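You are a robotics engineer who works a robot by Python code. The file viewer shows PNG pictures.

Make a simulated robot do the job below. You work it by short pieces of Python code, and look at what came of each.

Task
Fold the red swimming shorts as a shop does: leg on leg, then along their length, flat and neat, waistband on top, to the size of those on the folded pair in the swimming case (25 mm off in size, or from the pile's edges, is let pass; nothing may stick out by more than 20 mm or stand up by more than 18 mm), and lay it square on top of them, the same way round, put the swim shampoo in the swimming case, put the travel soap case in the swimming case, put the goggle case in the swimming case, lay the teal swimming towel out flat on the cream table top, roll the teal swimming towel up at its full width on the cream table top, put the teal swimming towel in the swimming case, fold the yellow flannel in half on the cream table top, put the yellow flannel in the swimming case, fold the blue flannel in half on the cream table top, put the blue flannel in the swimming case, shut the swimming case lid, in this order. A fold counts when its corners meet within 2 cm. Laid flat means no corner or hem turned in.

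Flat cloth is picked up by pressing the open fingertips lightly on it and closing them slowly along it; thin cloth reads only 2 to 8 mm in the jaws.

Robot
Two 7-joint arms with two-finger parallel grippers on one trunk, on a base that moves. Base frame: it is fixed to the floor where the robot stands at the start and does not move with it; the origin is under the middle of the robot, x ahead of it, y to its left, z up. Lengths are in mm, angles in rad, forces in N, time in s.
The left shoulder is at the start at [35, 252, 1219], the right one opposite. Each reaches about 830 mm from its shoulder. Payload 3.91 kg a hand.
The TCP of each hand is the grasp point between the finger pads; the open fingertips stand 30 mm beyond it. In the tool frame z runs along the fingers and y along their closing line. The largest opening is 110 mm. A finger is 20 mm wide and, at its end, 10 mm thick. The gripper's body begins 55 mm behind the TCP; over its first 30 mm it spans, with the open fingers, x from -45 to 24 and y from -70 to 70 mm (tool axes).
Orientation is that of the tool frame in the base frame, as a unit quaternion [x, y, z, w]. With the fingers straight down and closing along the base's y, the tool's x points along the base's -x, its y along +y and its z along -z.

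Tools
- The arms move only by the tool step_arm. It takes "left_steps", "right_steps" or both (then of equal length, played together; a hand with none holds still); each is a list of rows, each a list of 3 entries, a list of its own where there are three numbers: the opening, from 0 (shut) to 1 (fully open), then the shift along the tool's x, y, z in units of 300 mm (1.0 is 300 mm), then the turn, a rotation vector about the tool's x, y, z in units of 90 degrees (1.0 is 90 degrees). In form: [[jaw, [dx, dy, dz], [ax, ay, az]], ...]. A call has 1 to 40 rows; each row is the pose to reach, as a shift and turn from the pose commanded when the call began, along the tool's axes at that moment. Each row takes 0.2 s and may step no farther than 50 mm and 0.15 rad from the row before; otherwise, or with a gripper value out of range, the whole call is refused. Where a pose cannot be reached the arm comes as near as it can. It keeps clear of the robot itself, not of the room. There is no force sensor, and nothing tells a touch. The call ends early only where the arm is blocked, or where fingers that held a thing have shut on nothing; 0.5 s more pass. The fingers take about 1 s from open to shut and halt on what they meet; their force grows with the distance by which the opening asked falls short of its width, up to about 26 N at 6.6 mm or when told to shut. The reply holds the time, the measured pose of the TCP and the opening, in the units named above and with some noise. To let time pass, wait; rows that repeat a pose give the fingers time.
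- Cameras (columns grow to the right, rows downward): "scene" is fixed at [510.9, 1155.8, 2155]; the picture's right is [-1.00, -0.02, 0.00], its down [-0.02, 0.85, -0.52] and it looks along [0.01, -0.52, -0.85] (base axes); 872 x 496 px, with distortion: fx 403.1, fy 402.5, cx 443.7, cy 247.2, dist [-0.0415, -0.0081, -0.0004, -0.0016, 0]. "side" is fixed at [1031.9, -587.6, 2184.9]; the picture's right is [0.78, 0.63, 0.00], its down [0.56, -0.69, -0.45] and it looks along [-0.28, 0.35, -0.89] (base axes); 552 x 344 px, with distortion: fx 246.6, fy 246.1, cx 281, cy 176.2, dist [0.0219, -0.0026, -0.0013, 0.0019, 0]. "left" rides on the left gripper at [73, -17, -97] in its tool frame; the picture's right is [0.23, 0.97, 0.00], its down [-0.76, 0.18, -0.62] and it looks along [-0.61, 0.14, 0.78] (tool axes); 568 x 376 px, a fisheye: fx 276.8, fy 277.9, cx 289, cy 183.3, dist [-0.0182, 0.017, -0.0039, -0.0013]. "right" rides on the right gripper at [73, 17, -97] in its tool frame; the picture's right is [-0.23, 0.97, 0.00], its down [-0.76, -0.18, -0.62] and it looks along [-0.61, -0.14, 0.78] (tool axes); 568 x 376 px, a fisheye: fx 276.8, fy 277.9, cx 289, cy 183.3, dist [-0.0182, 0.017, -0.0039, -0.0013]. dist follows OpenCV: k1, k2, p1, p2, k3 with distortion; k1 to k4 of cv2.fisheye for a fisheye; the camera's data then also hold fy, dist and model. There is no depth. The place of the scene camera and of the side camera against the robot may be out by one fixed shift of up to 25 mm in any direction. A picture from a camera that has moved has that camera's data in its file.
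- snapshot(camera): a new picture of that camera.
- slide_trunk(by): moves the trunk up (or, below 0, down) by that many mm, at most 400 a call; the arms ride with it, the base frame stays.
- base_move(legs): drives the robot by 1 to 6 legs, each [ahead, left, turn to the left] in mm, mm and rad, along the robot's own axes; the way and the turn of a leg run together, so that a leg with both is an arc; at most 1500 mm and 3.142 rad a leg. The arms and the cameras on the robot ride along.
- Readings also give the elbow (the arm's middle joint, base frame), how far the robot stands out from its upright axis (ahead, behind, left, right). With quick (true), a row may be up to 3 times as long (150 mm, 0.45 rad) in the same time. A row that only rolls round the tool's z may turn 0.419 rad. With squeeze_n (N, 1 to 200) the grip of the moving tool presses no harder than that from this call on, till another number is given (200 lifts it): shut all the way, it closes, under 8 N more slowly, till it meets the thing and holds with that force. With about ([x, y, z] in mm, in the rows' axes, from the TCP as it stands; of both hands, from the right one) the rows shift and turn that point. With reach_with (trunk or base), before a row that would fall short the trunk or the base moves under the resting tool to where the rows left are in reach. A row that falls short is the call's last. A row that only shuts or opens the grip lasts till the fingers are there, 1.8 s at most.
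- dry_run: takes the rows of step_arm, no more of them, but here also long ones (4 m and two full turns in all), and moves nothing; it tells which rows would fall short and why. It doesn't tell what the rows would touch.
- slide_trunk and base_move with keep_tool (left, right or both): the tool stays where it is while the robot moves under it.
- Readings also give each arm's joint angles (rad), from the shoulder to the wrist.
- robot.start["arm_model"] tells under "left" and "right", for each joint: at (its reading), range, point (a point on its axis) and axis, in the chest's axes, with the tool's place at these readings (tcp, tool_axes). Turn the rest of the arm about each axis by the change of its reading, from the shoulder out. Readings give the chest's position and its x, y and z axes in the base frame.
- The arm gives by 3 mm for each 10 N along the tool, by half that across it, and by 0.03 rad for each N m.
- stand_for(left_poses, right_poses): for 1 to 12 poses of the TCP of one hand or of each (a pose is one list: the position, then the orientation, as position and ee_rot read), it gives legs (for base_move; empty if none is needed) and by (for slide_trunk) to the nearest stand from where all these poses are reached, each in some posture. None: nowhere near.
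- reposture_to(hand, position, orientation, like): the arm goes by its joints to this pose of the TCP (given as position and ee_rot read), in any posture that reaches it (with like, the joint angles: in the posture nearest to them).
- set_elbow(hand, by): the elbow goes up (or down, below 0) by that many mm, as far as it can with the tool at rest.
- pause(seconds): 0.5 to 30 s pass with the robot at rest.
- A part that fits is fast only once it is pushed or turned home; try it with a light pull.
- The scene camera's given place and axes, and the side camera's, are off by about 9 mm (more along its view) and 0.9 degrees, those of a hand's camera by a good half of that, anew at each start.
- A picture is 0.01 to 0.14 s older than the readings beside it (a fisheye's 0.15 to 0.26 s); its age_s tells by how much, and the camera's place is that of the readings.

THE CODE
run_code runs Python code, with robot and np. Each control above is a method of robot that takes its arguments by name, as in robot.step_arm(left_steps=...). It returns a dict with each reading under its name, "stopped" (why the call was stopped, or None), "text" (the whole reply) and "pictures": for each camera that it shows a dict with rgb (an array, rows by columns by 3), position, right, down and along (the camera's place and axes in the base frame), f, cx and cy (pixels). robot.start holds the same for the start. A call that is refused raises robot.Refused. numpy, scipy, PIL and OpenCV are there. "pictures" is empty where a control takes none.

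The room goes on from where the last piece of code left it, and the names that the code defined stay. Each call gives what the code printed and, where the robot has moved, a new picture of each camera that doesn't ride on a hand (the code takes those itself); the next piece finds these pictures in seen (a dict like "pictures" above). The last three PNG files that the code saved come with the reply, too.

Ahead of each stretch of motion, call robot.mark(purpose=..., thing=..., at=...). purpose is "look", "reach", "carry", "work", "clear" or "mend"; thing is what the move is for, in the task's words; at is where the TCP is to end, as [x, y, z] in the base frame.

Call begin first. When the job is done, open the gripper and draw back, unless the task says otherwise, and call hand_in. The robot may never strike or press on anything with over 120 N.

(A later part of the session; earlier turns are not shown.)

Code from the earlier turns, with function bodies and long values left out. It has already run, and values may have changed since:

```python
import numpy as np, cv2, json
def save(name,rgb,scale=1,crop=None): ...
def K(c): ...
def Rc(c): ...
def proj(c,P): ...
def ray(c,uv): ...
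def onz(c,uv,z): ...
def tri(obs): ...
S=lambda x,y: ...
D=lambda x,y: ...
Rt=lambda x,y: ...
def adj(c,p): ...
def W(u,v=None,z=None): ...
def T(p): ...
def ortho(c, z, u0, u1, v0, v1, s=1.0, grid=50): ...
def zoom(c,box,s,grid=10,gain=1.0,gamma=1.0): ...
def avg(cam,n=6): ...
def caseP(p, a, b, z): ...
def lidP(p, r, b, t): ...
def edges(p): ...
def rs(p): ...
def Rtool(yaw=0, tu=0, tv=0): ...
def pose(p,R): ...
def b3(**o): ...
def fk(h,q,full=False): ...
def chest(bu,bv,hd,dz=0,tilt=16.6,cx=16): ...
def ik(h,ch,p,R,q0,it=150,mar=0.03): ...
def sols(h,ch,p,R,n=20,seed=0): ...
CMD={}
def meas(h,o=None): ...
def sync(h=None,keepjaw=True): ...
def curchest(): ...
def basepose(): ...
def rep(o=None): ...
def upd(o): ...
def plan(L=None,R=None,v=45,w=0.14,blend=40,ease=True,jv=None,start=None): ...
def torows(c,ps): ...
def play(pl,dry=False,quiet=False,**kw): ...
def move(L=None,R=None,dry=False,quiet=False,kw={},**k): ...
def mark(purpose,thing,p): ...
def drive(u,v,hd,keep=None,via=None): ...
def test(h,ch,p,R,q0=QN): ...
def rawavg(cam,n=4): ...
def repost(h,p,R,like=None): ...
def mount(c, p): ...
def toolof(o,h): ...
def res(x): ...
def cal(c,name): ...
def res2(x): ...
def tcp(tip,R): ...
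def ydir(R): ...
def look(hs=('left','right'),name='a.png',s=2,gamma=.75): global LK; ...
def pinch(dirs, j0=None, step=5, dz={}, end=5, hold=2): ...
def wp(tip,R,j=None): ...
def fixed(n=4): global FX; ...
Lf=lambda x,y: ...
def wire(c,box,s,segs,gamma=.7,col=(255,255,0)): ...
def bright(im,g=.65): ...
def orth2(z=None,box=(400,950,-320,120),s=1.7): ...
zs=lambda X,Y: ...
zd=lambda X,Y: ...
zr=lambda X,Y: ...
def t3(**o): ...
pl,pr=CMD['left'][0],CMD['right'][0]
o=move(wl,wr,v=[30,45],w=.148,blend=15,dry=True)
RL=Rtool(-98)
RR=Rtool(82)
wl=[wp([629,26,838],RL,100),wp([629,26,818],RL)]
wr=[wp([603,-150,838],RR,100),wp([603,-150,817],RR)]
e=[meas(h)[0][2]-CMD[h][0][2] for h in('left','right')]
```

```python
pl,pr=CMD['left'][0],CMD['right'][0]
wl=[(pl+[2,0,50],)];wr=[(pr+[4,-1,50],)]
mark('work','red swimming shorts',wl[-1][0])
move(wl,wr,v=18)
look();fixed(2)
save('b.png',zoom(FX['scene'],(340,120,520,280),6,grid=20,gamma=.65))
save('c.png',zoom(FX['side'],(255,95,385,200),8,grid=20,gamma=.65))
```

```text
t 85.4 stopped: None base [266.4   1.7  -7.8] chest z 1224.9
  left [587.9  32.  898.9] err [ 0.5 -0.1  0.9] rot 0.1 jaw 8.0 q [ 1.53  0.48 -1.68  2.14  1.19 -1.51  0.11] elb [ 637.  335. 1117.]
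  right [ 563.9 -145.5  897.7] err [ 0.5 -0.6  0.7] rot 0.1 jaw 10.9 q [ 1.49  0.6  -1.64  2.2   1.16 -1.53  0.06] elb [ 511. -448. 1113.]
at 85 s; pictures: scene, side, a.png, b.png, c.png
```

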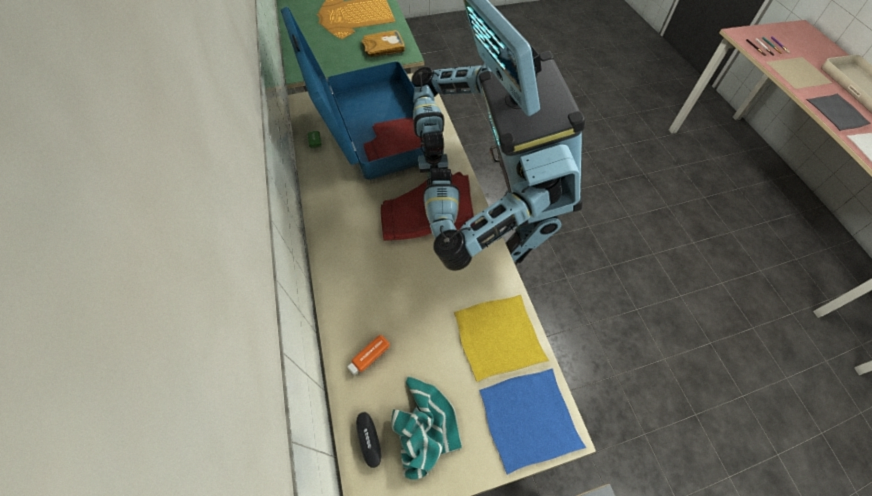

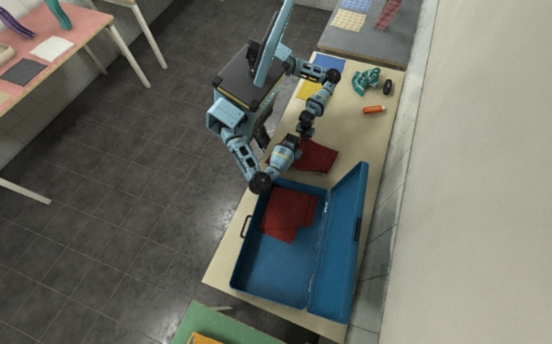

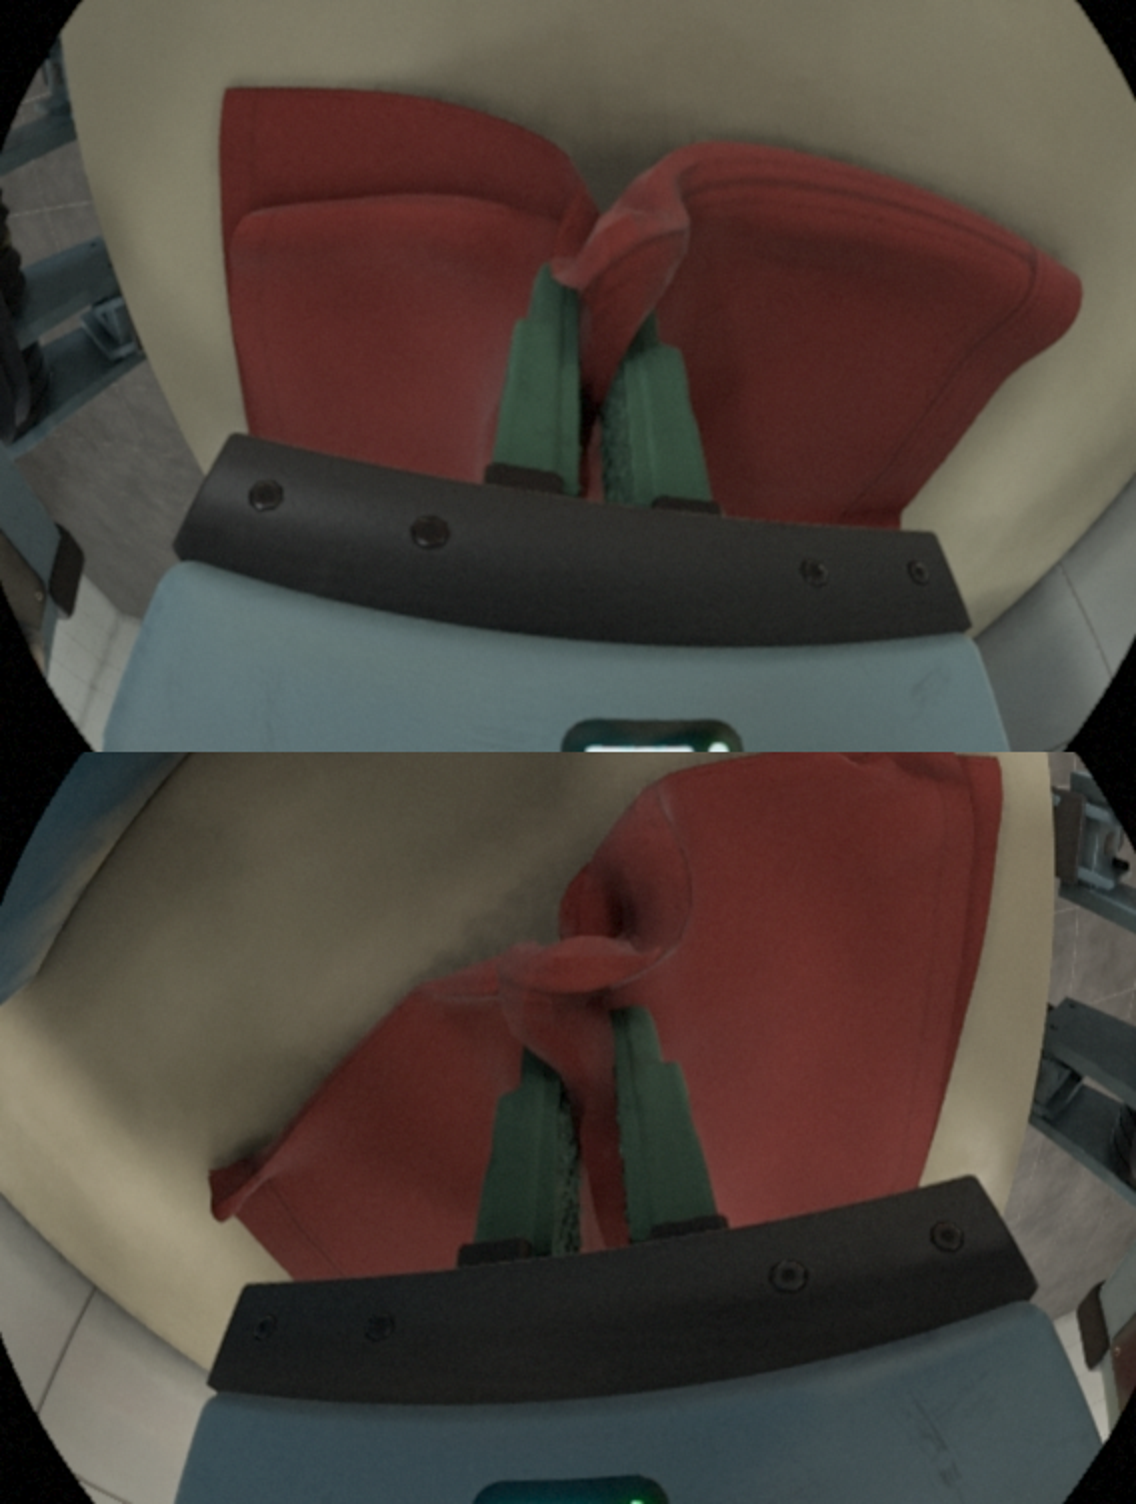

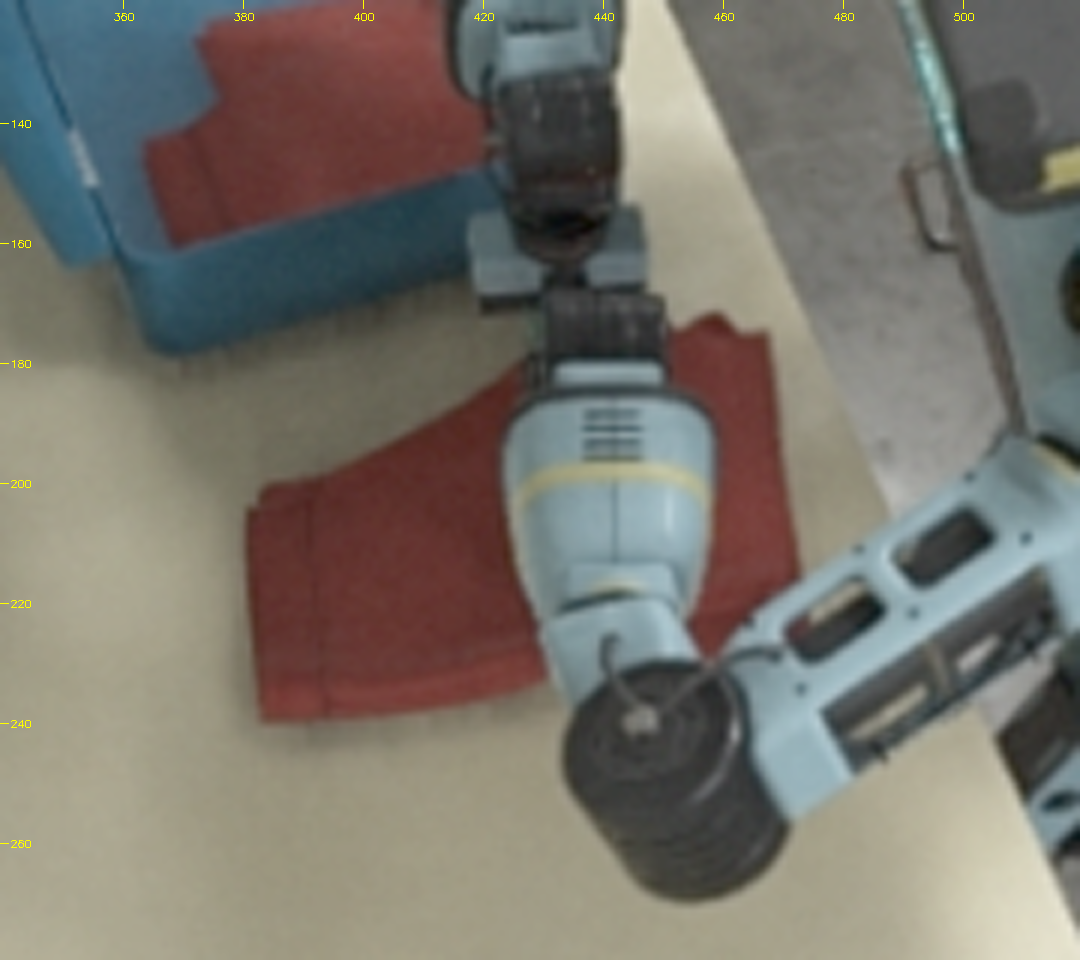

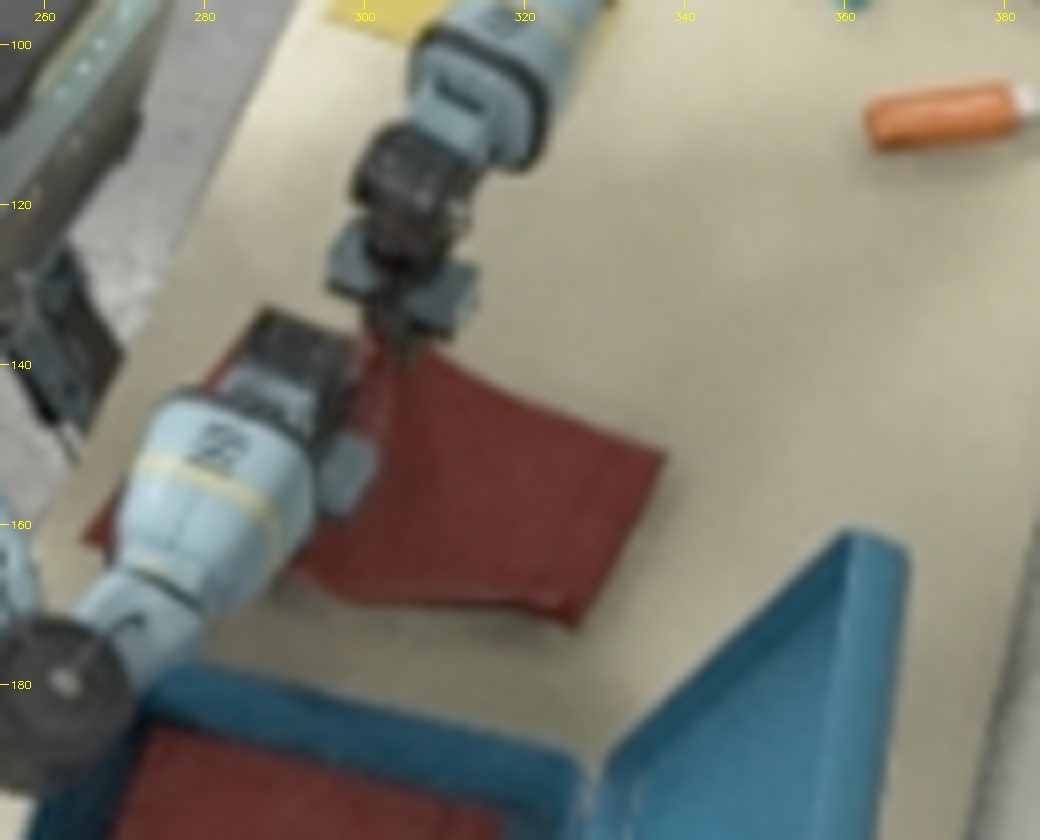

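```python
PY=3.6
def pile(a,b,z):
    c,s=np.cos(np.radians(PY)),np.sin(np.radians(PY));return np.array([786+c*a-s*b,-295+s*a+c*b,z])
wl=[wp([600,34,1030],Rtool(-94,4)),wp([690,30,1170],Rtool(-90+PY,12))]
wr=[wp([590,-150,1030],Rtool(86,4)),wp([701.8,-157,1170],Rtool(90+PY,12))]
o=move(wl,wr,v=30,blend=60,dry=True)
if 'every row' in o['text']:
    mark('carry','red swimming shorts',wl[-1][0])
    move(wl,wr,v=30,blend=60)
    look();fixed(2)
    save('b.png',zoom(FX['scene'],(340,100,500,260),7,grid=20,gamma=.65))
    save('c.png',zoom(FX['side'],(255,85,385,190),8,grid=20,gamma=.65))
```

```text
DRY 13 rows: every row is in reach
t 88.5 stopped: None base [266.4   1.7  -7.8] chest z 1223.9
  left [ 683.6   28.2 1199.9] err [-0.2 -1.8  0.6] rot 0.2 jaw 7.8 q [ 2.17  0.46 -1.39  1.91  1.73 -1.77  0.1 ] elb [ 640.  330. 1316.]
  right [ 695.3 -157.7 1199.7] err [-0.3 -0.7  0.4] rot 0.3 jaw 8.4 q [ 2.12  0.52 -1.38  1.84  1.69 -1.75 -0.44] elb [ 534. -429. 1302.]
at 90 s; pictures: scene, side, a.png, b.png, c.png
```

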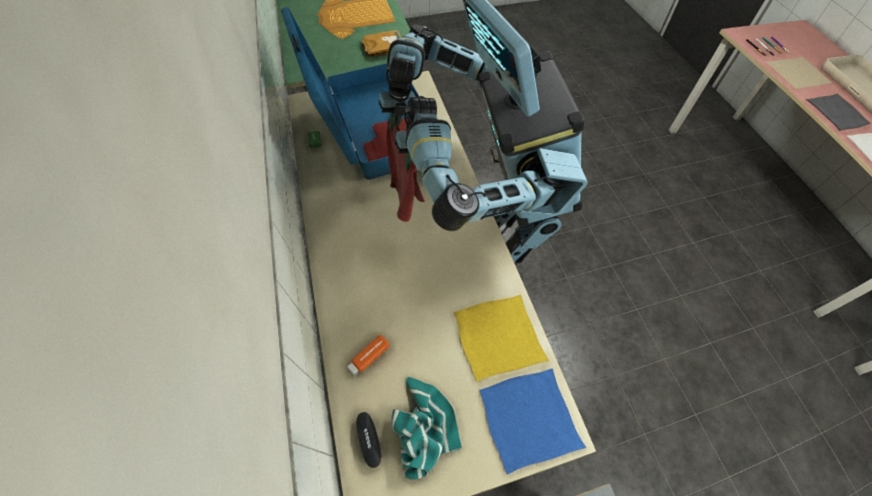

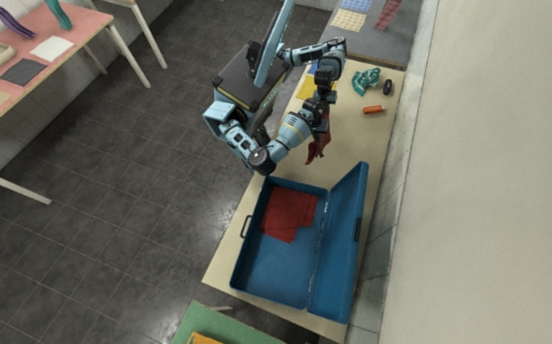

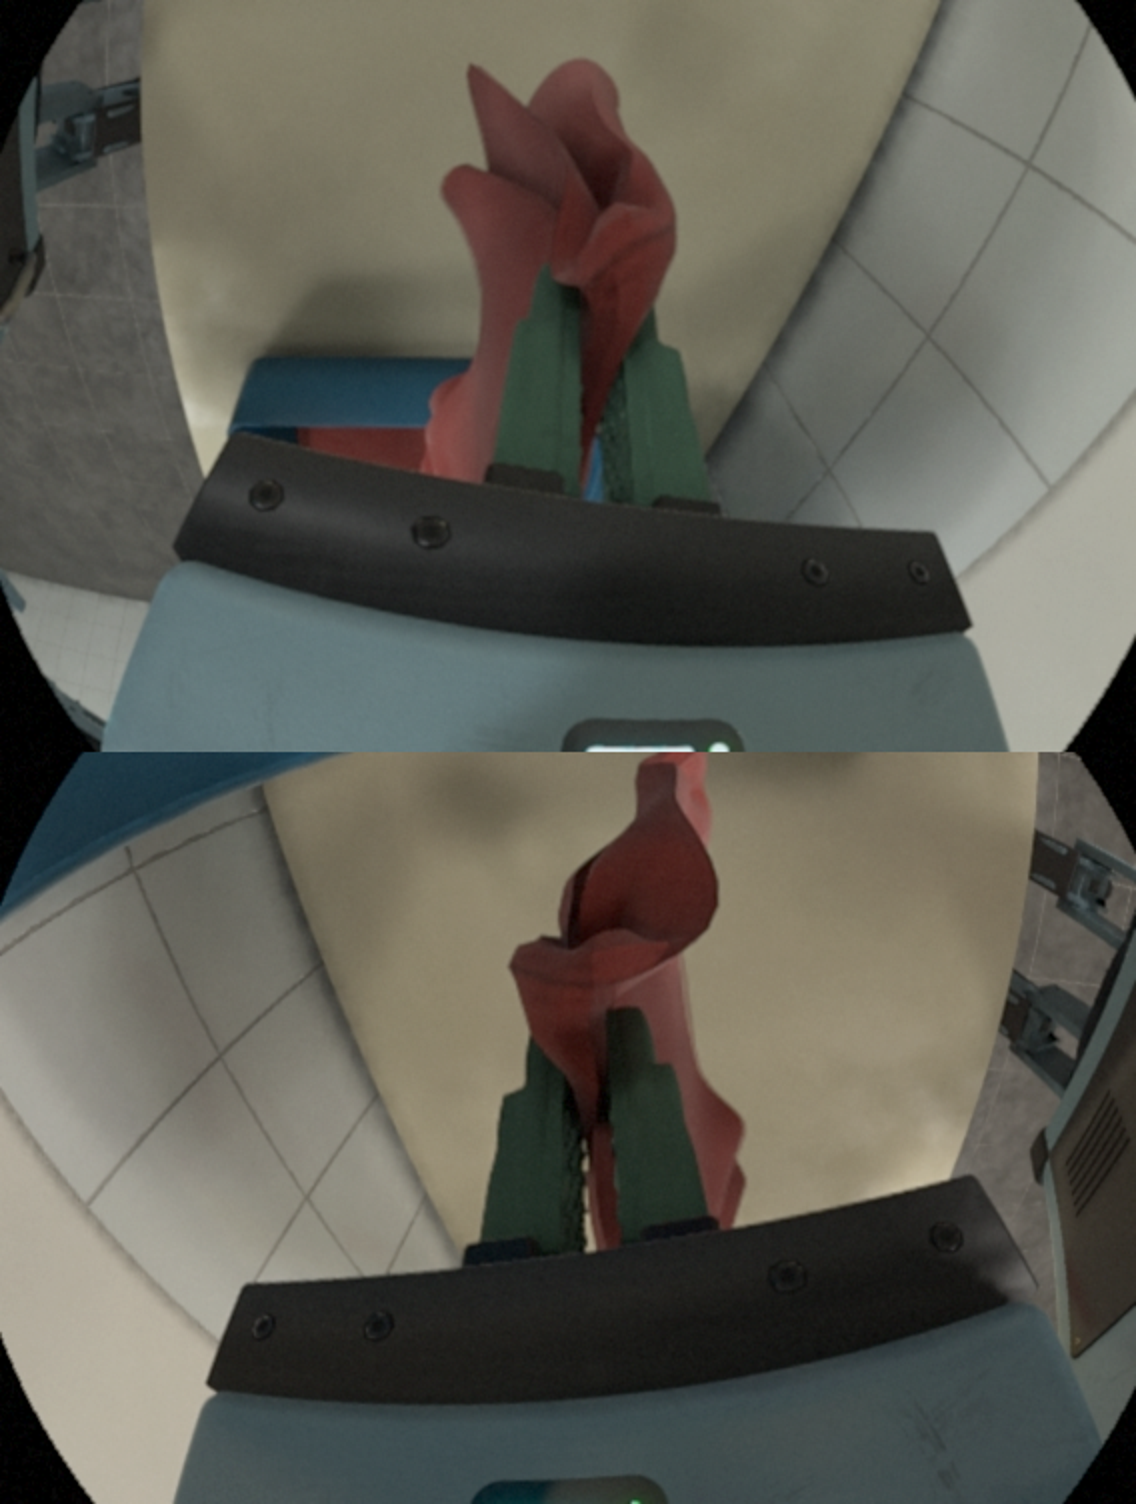

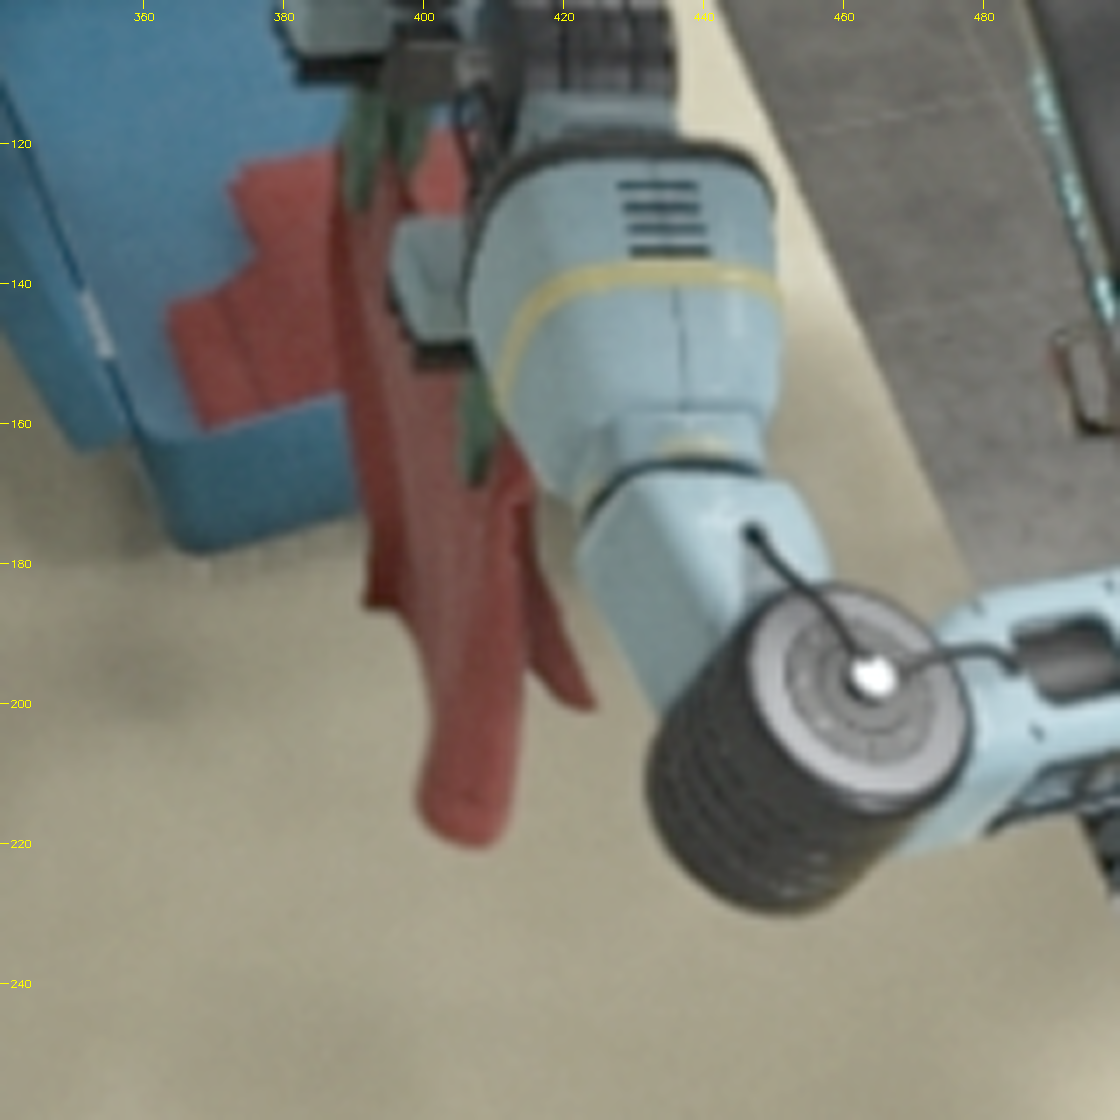

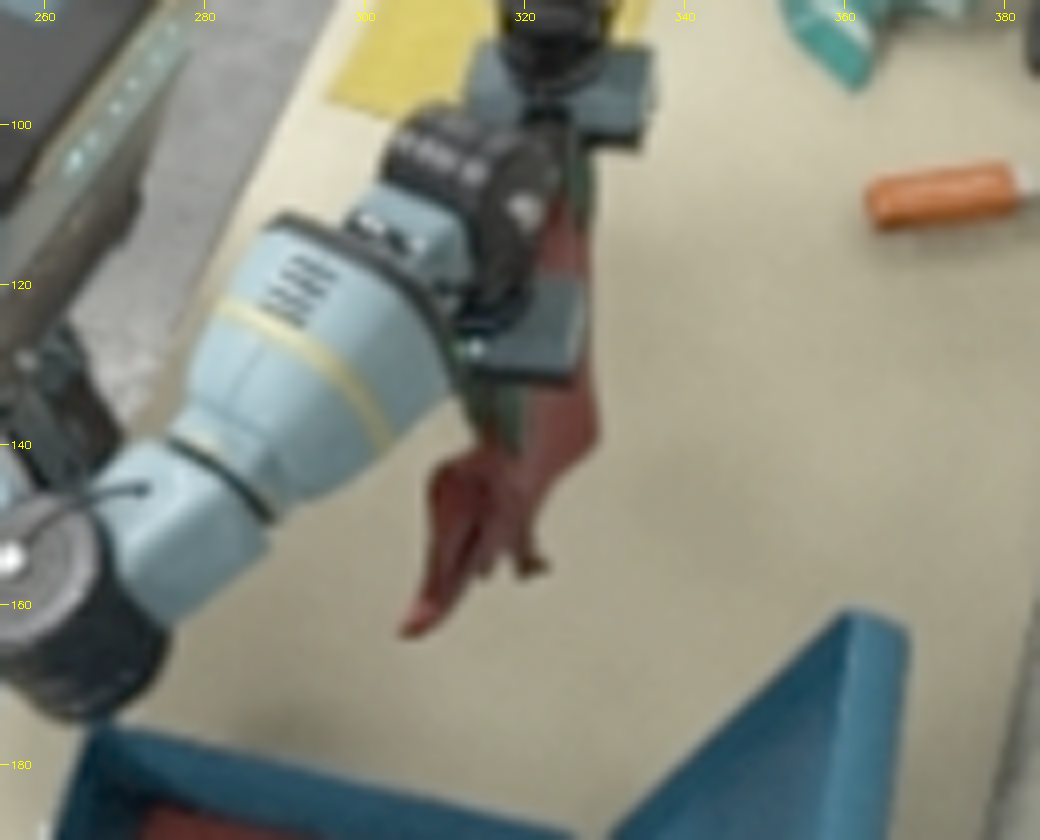

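```python
mark('carry','red swimming shorts',[684,-342,1200])
b=basepose();drive(b[0],b[1]-372,b[2])
look();fixed(2)
save('b.png',zoom(FX['scene'],(320,30,480,190),7,grid=20,gamma=.65))
save('c.png',zoom(FX['side'],(240,140,370,250),8,grid=20,gamma=.65))
```

```text
t 94.2 stopped: None base [ 258.3 -365.2   -7.7] chest z 1223.7
  left [ 683.5 -340.9 1200.2] err [0. 0. 0.] rot 0.0 jaw 7.8 q [ 2.17  0.46 -1.39  1.92  1.73 -1.77  0.1 ] elb [ 640.  -40. 1317.]
  right [ 694.4 -526.9 1200.7] err [0. 0. 0.] rot 0.0 jaw 8.4 q [ 2.12  0.52 -1.37  1.84  1.69 -1.75 -0.43] elb [ 533. -798. 1302.]
at 96 s; pictures: scene, side, a.png, b.png, c.png
```

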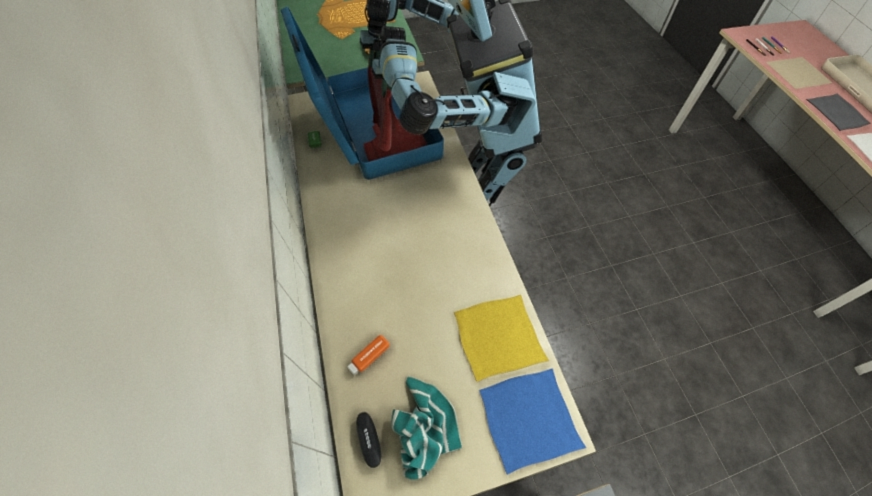

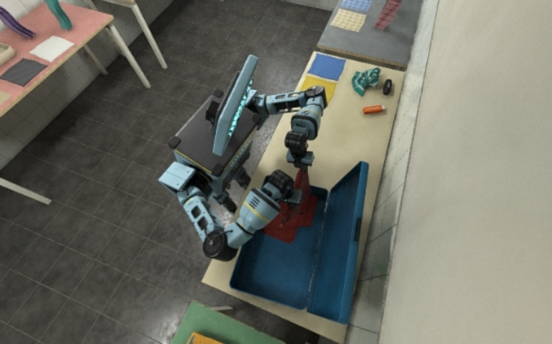

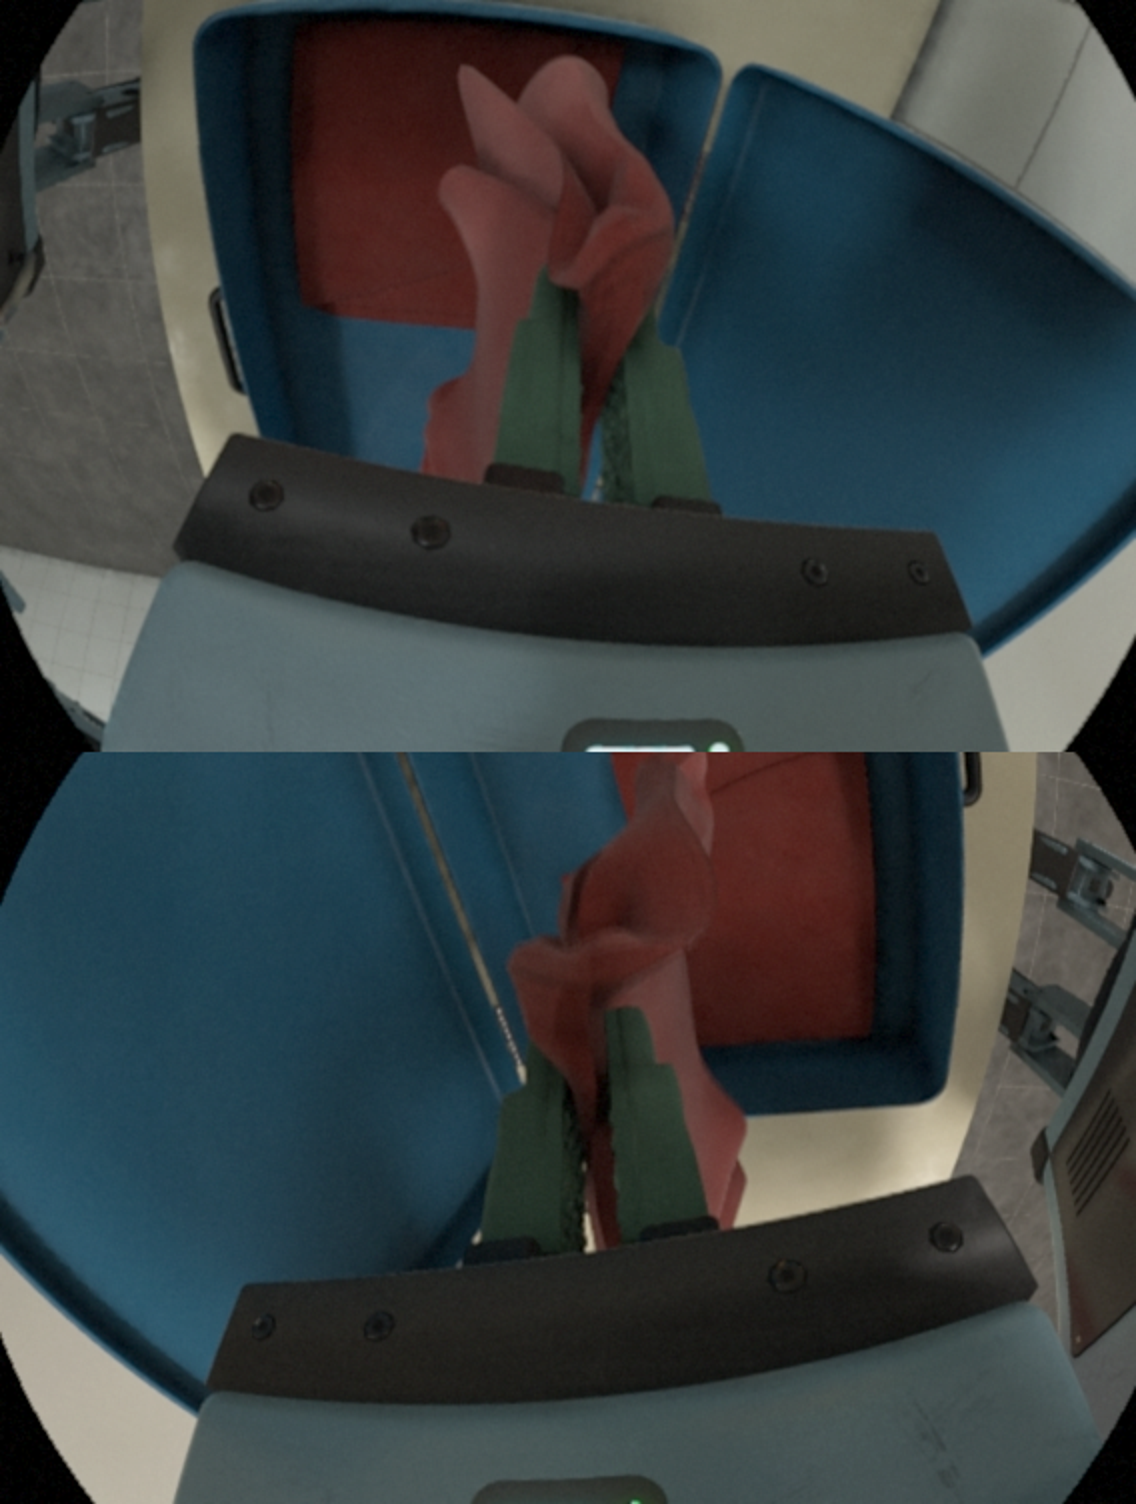

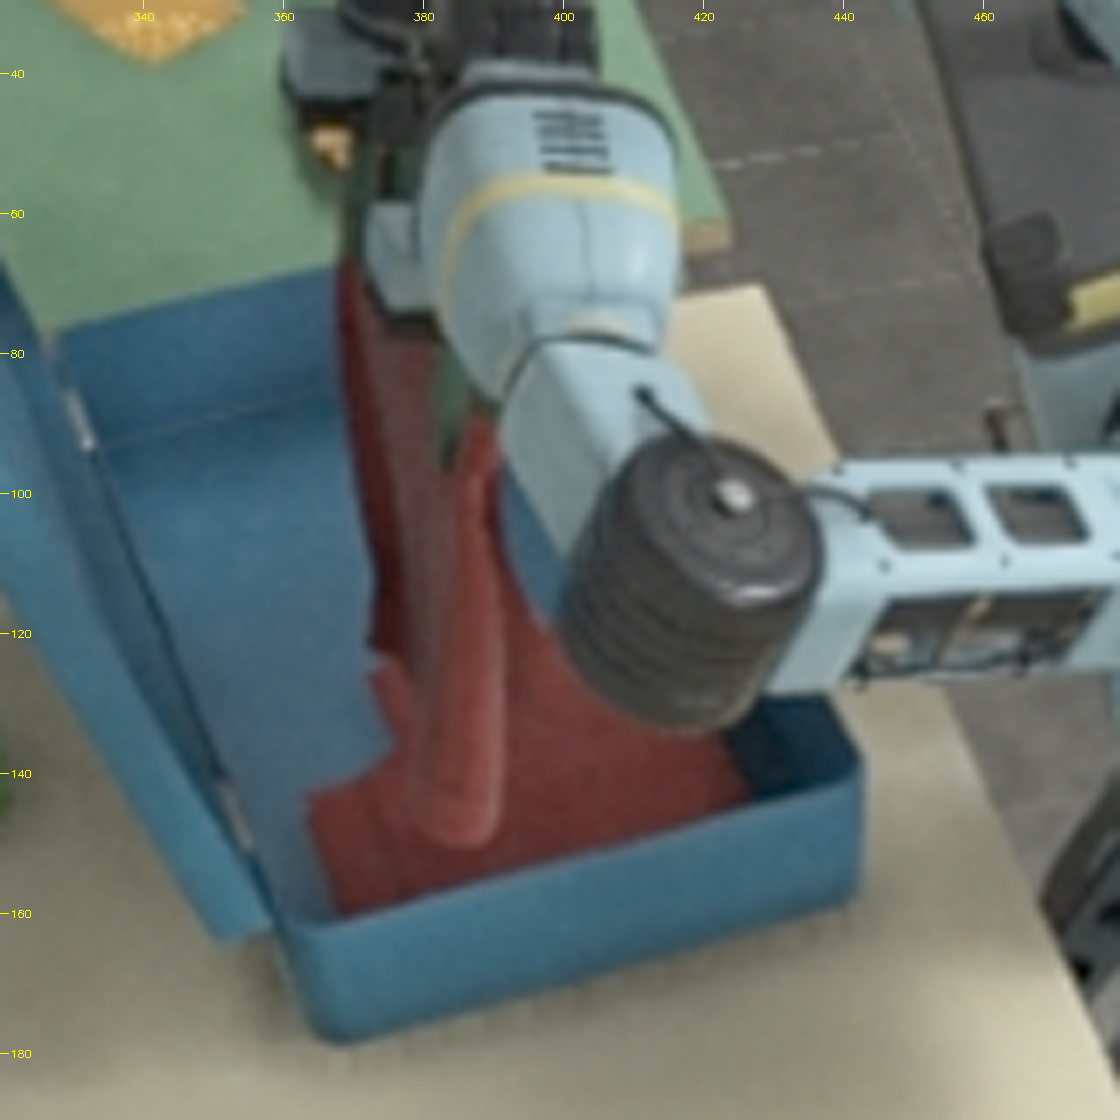

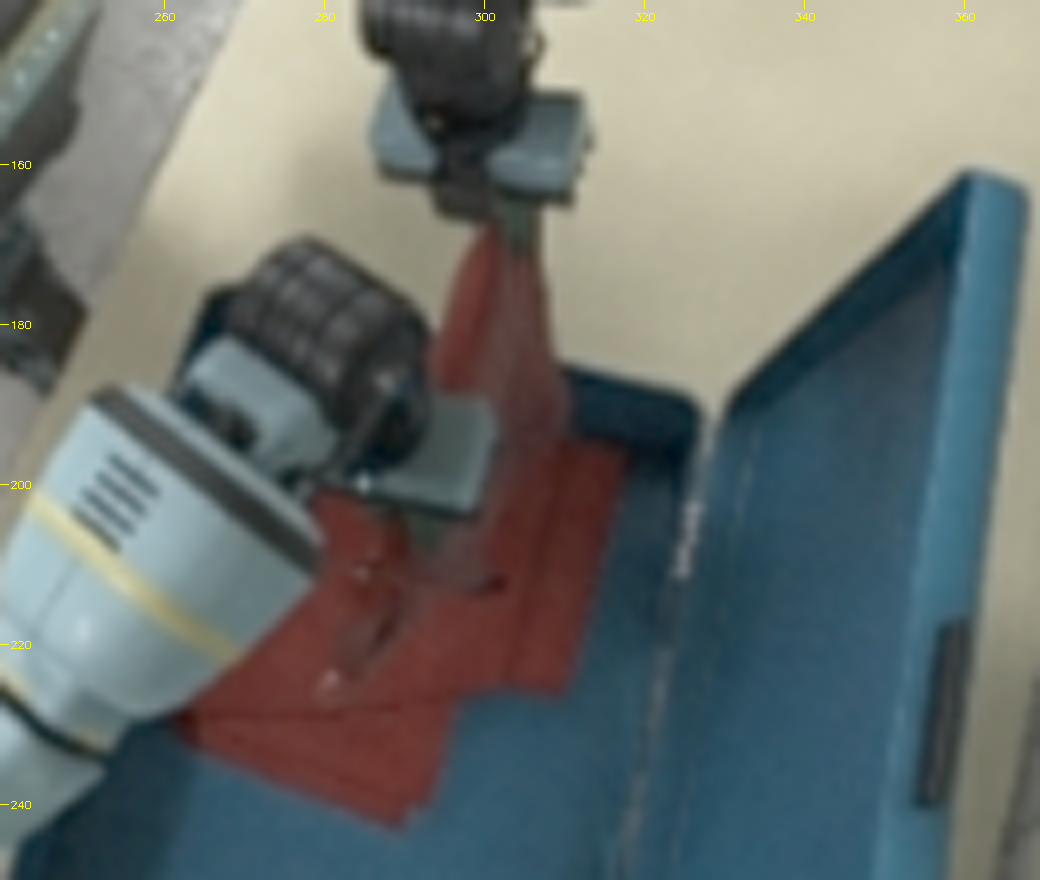

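```python
CC=dict(scene=FX['scene'],side=FX['side'],right=LK['right'],left=LK['left'])
zs=lambda X,Y:np.array([X/7-.5+320,Y/7-.5+30])
zd=lambda X,Y:np.array([X/8-.5+240,Y/8-.5+140])
def topile(p):
    c,s=np.cos(np.radians(PY)),np.sin(np.radians(PY));d=np.array(p)[...,:2]-[786,-295];return np.stack([c*d[...,0]+s*d[...,1],-s*d[...,0]+c*d[...,1],np.array(p)[...,2]],-1)
def t3p(**o):
    p,e=t3(**o);return p,topile(p),e
print('foldL',t3p(left=Lf(297,24),right=Rt(871,1037)))
print('foldR',t3p(left=Lf(303,306),side=zd(168,722)))
print('waistL',t3p(left=Lf(623,47),side=zd(630,452)))
print('roll bottom',t3p(left=Lf(568,58),scene=zs(460,845)))
print('waist outer',t3p(scene=zs(368,645),side=zd(503,583)))
print('hem outer',t3p(right=Rt(665,755),side=zd(328,692)))
for zz in(828,):
    print(topile(T(onz(CC['left'],[Lf(297,24),Lf(303,306),Lf(623,47),Lf(460,25)],zz))),topile(T(onz(CC['right'],[Rt(871,1037),Rt(866,760),Rt(700,1045)],zz))))
for zz in(920,):
    print(topile(T(onz(CC['left'],[Lf(320,2),Lf(660,35),Lf(200,150),Lf(700,180)],zz))),topile(T(onz(CC['right'],[Rt(760,1113),Rt(910,1106),Rt(958,950),Rt(470,940)],zz))))
print([topile(CMD[h][0]+30*T(CMD[h][1][:,2])) for h in CMD])
```

```text
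foldL (array([ 521.68, -327.67,  845.05]), array([-265.85,  -16.01,  845.05]), [0.1, 0.1])
foldR (array([ 544.35, -600.54,  830.87]), array([-260.36, -289.76,  830.87]), [2.4, 0.9])
waistL (array([ 784.51, -300.01,  833.26]), array([ -1.8 ,  -4.91, 833.26]), [2.4, 0.7])
roll bottom (array([ 721.42, -313.  ,  925.06]), array([-65.58, -13.91, 925.06]), [1.6, 0.5])
waist outer (array([ 741.61, -467.76,  952.89]), array([ -55.15, -169.63,  952.89]), [0.7, 0.6])
hem outer (array([ 675.08, -597.84, 1056.52]), array([-129.71, -295.28, 1056.52]), [7.6, 1.4])
[[-270.32  -17.93  828.  ]
 [-266.17 -292.14  828.  ]
 [  -3.78   -7.24  828.  ]
 [-138.36  -11.59  828.  ]] [[-270.84   -5.19  828.  ]
 [-269.15 -266.21  828.  ]
 [ -97.67   -6.68  828.  ]]
[[-231.13    7.67  920.  ]
 [  -9.01   16.05  920.  ]
 [-317.26  -94.8   920.  ]
 [  54.81  -84.4   920.  ]] [[-151.61    7.24  920.  ]
 [-288.18    7.68  920.  ]
 [-312.57 -136.99  920.  ]
 [  55.24 -179.54  920.  ]]
[array([ -99.04,  -39.89, 1170.83]), array([ -99.81, -226.02, 1171.34])]
at 96 s; pictures: none, as the robot has not moved
```

```python
def both(a,z,tu,bl=-43,br=-230,j=None):
    return wp(pile(a,bl,z),Rtool(-90+PY,tu),j),wp(pile(a,br,z),Rtool(90+PY,tu),j)
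ws=[both(-22,1125,12),both(-4,1068,14),both(-30,1024,15),both(-62,986,15),both(-120,935,15)]
wl,wr=[w[0] for w in ws],[w[1] for w in ws]
o=move(wl,wr,v=[30,20,16,16,18],blend=25,dry=True)
if 'every row' in o['text']:
    mark('carry','red swimming shorts',pile(-210,-43,890))
    move(wl,wr,v=[30,20,16,16,18],blend=25)
    look();fixed(2)
    save('b.png',zoom(FX['scene'],(320,30,480,190),7,grid=20,gamma=.65))
    save('c.png',zoom(FX['side'],(240,150,350,250),10,grid=20,gamma=.65))
```

```text
DRY 18 rows: every row is in reach
t 100.1 stopped: None base [ 258.2 -365.5   -7.7] chest z 1223.9
  left [ 661.3 -346.8  963.5] err [ 0.1 -1.3 -0.5] rot 0.3 jaw 7.8 q [ 1.77  0.46 -1.71  2.11  1.16 -1.53  0.32] elb [ 655.  -44. 1185.]
  right [ 674.1 -531.6  964.3] err [1.2 0.4 0.3] rot 0.3 jaw 8.4 q [ 1.73  0.61 -1.65  2.07  1.15 -1.43 -0.27] elb [ 525. -823. 1178.]
at 100 s; pictures: scene, side, a.png, b.png, c.png
```

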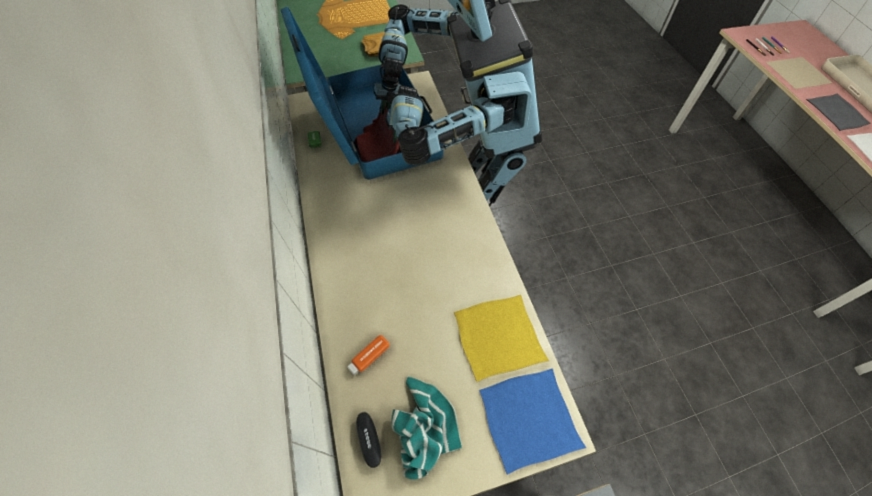

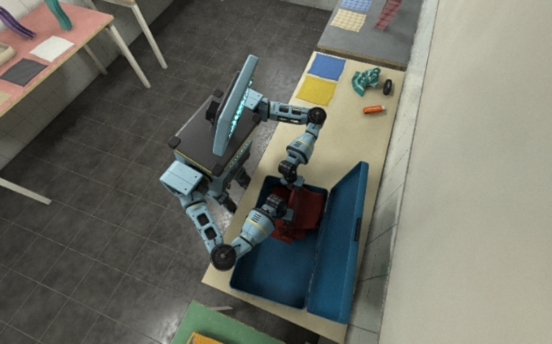

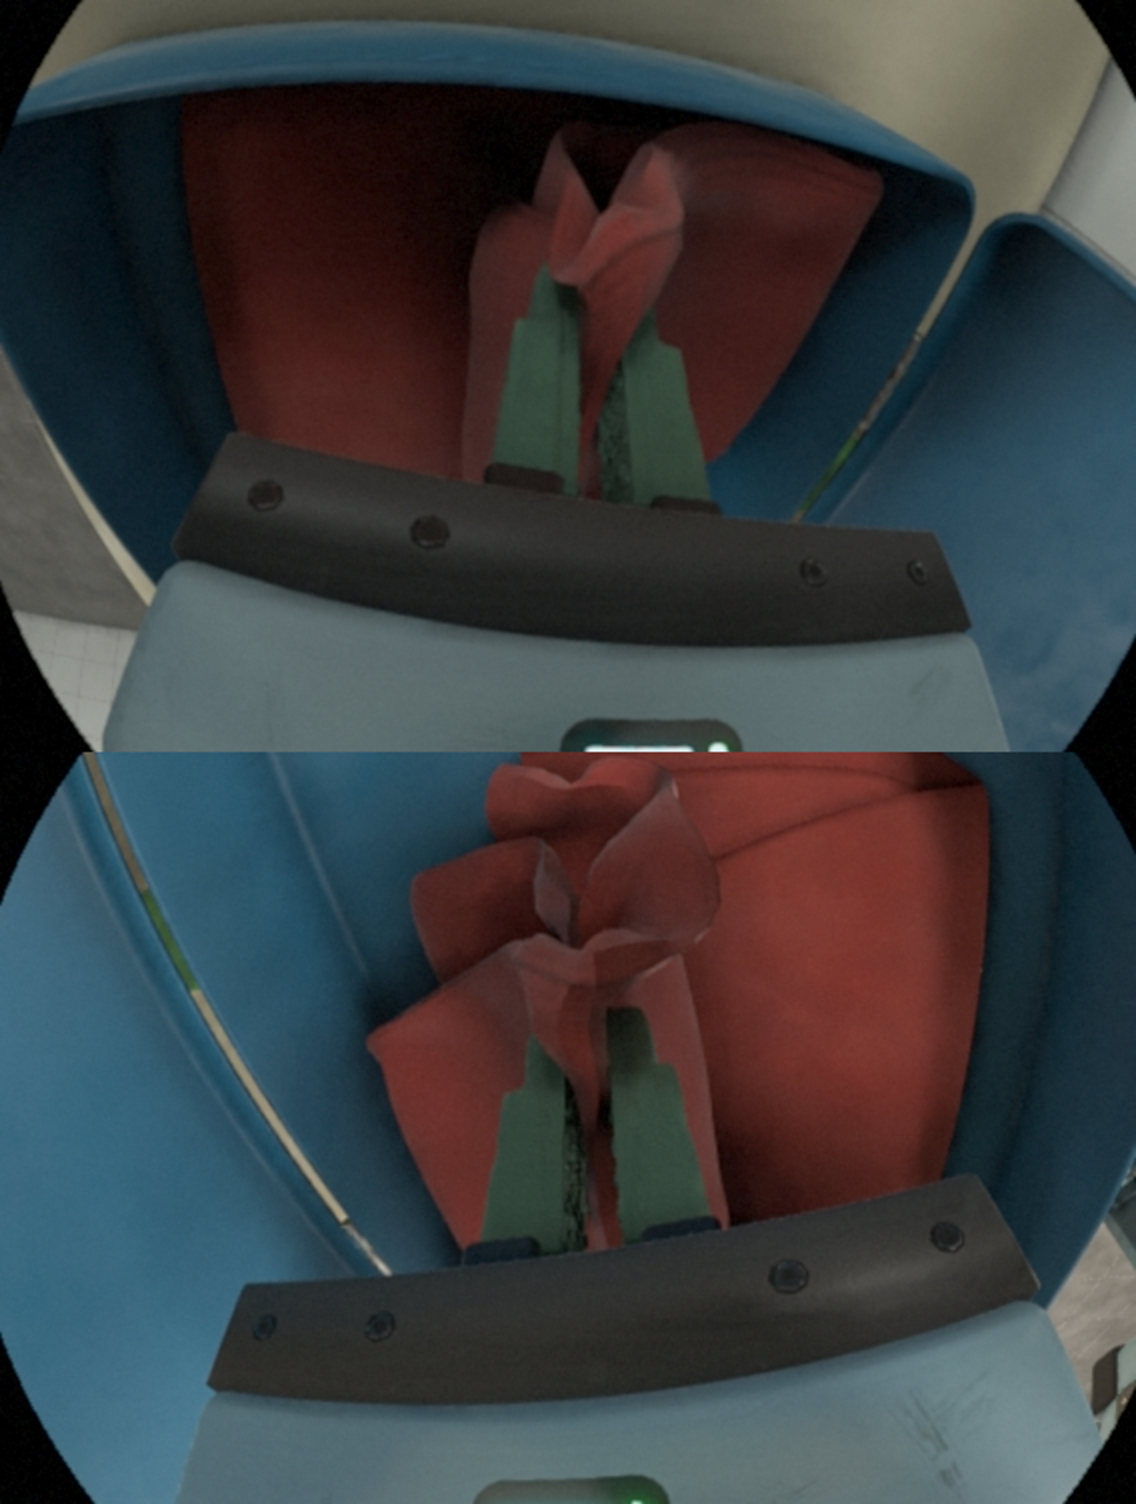

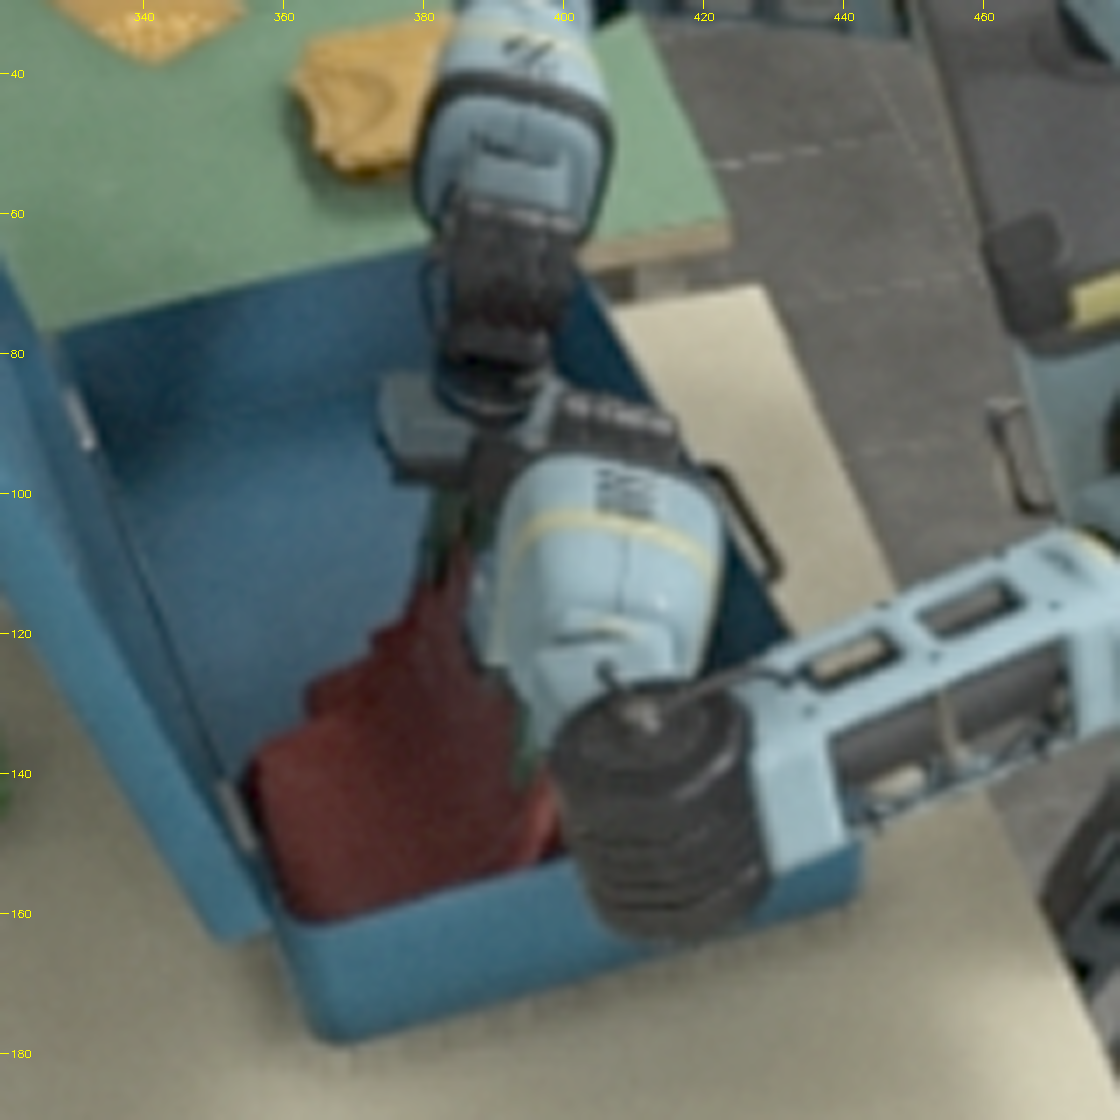

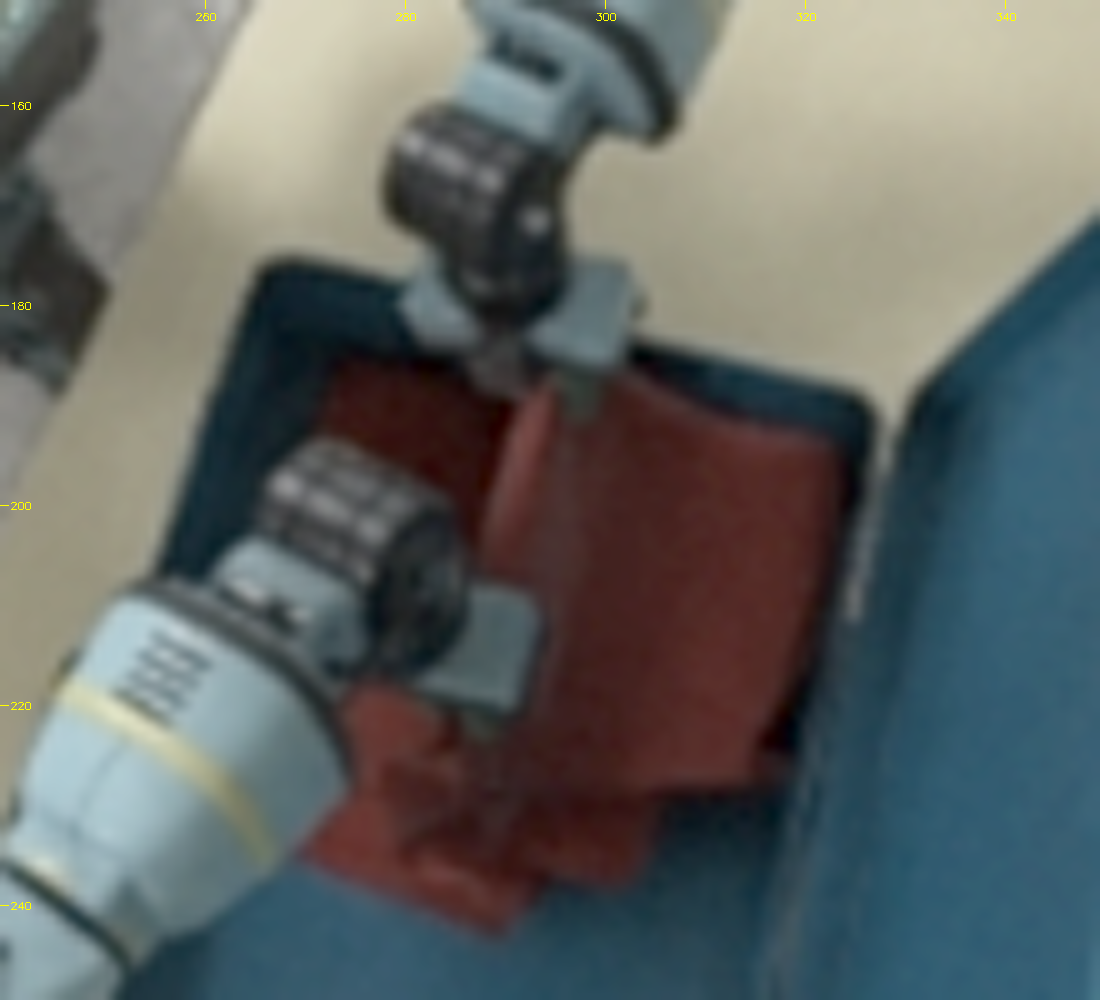

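```python
LK={k:avg(k,8) for k in('left','right')}
save('a.png',zoom(LK['left'],(230,40,480,260),5,20,gain=1.6,gamma=.7))
save('b.png',zoom(LK['right'],(160,0,380,260),5,20,gain=1.3,gamma=.7))
```

```text
at 100 s; pictures: a.png, b.png
```

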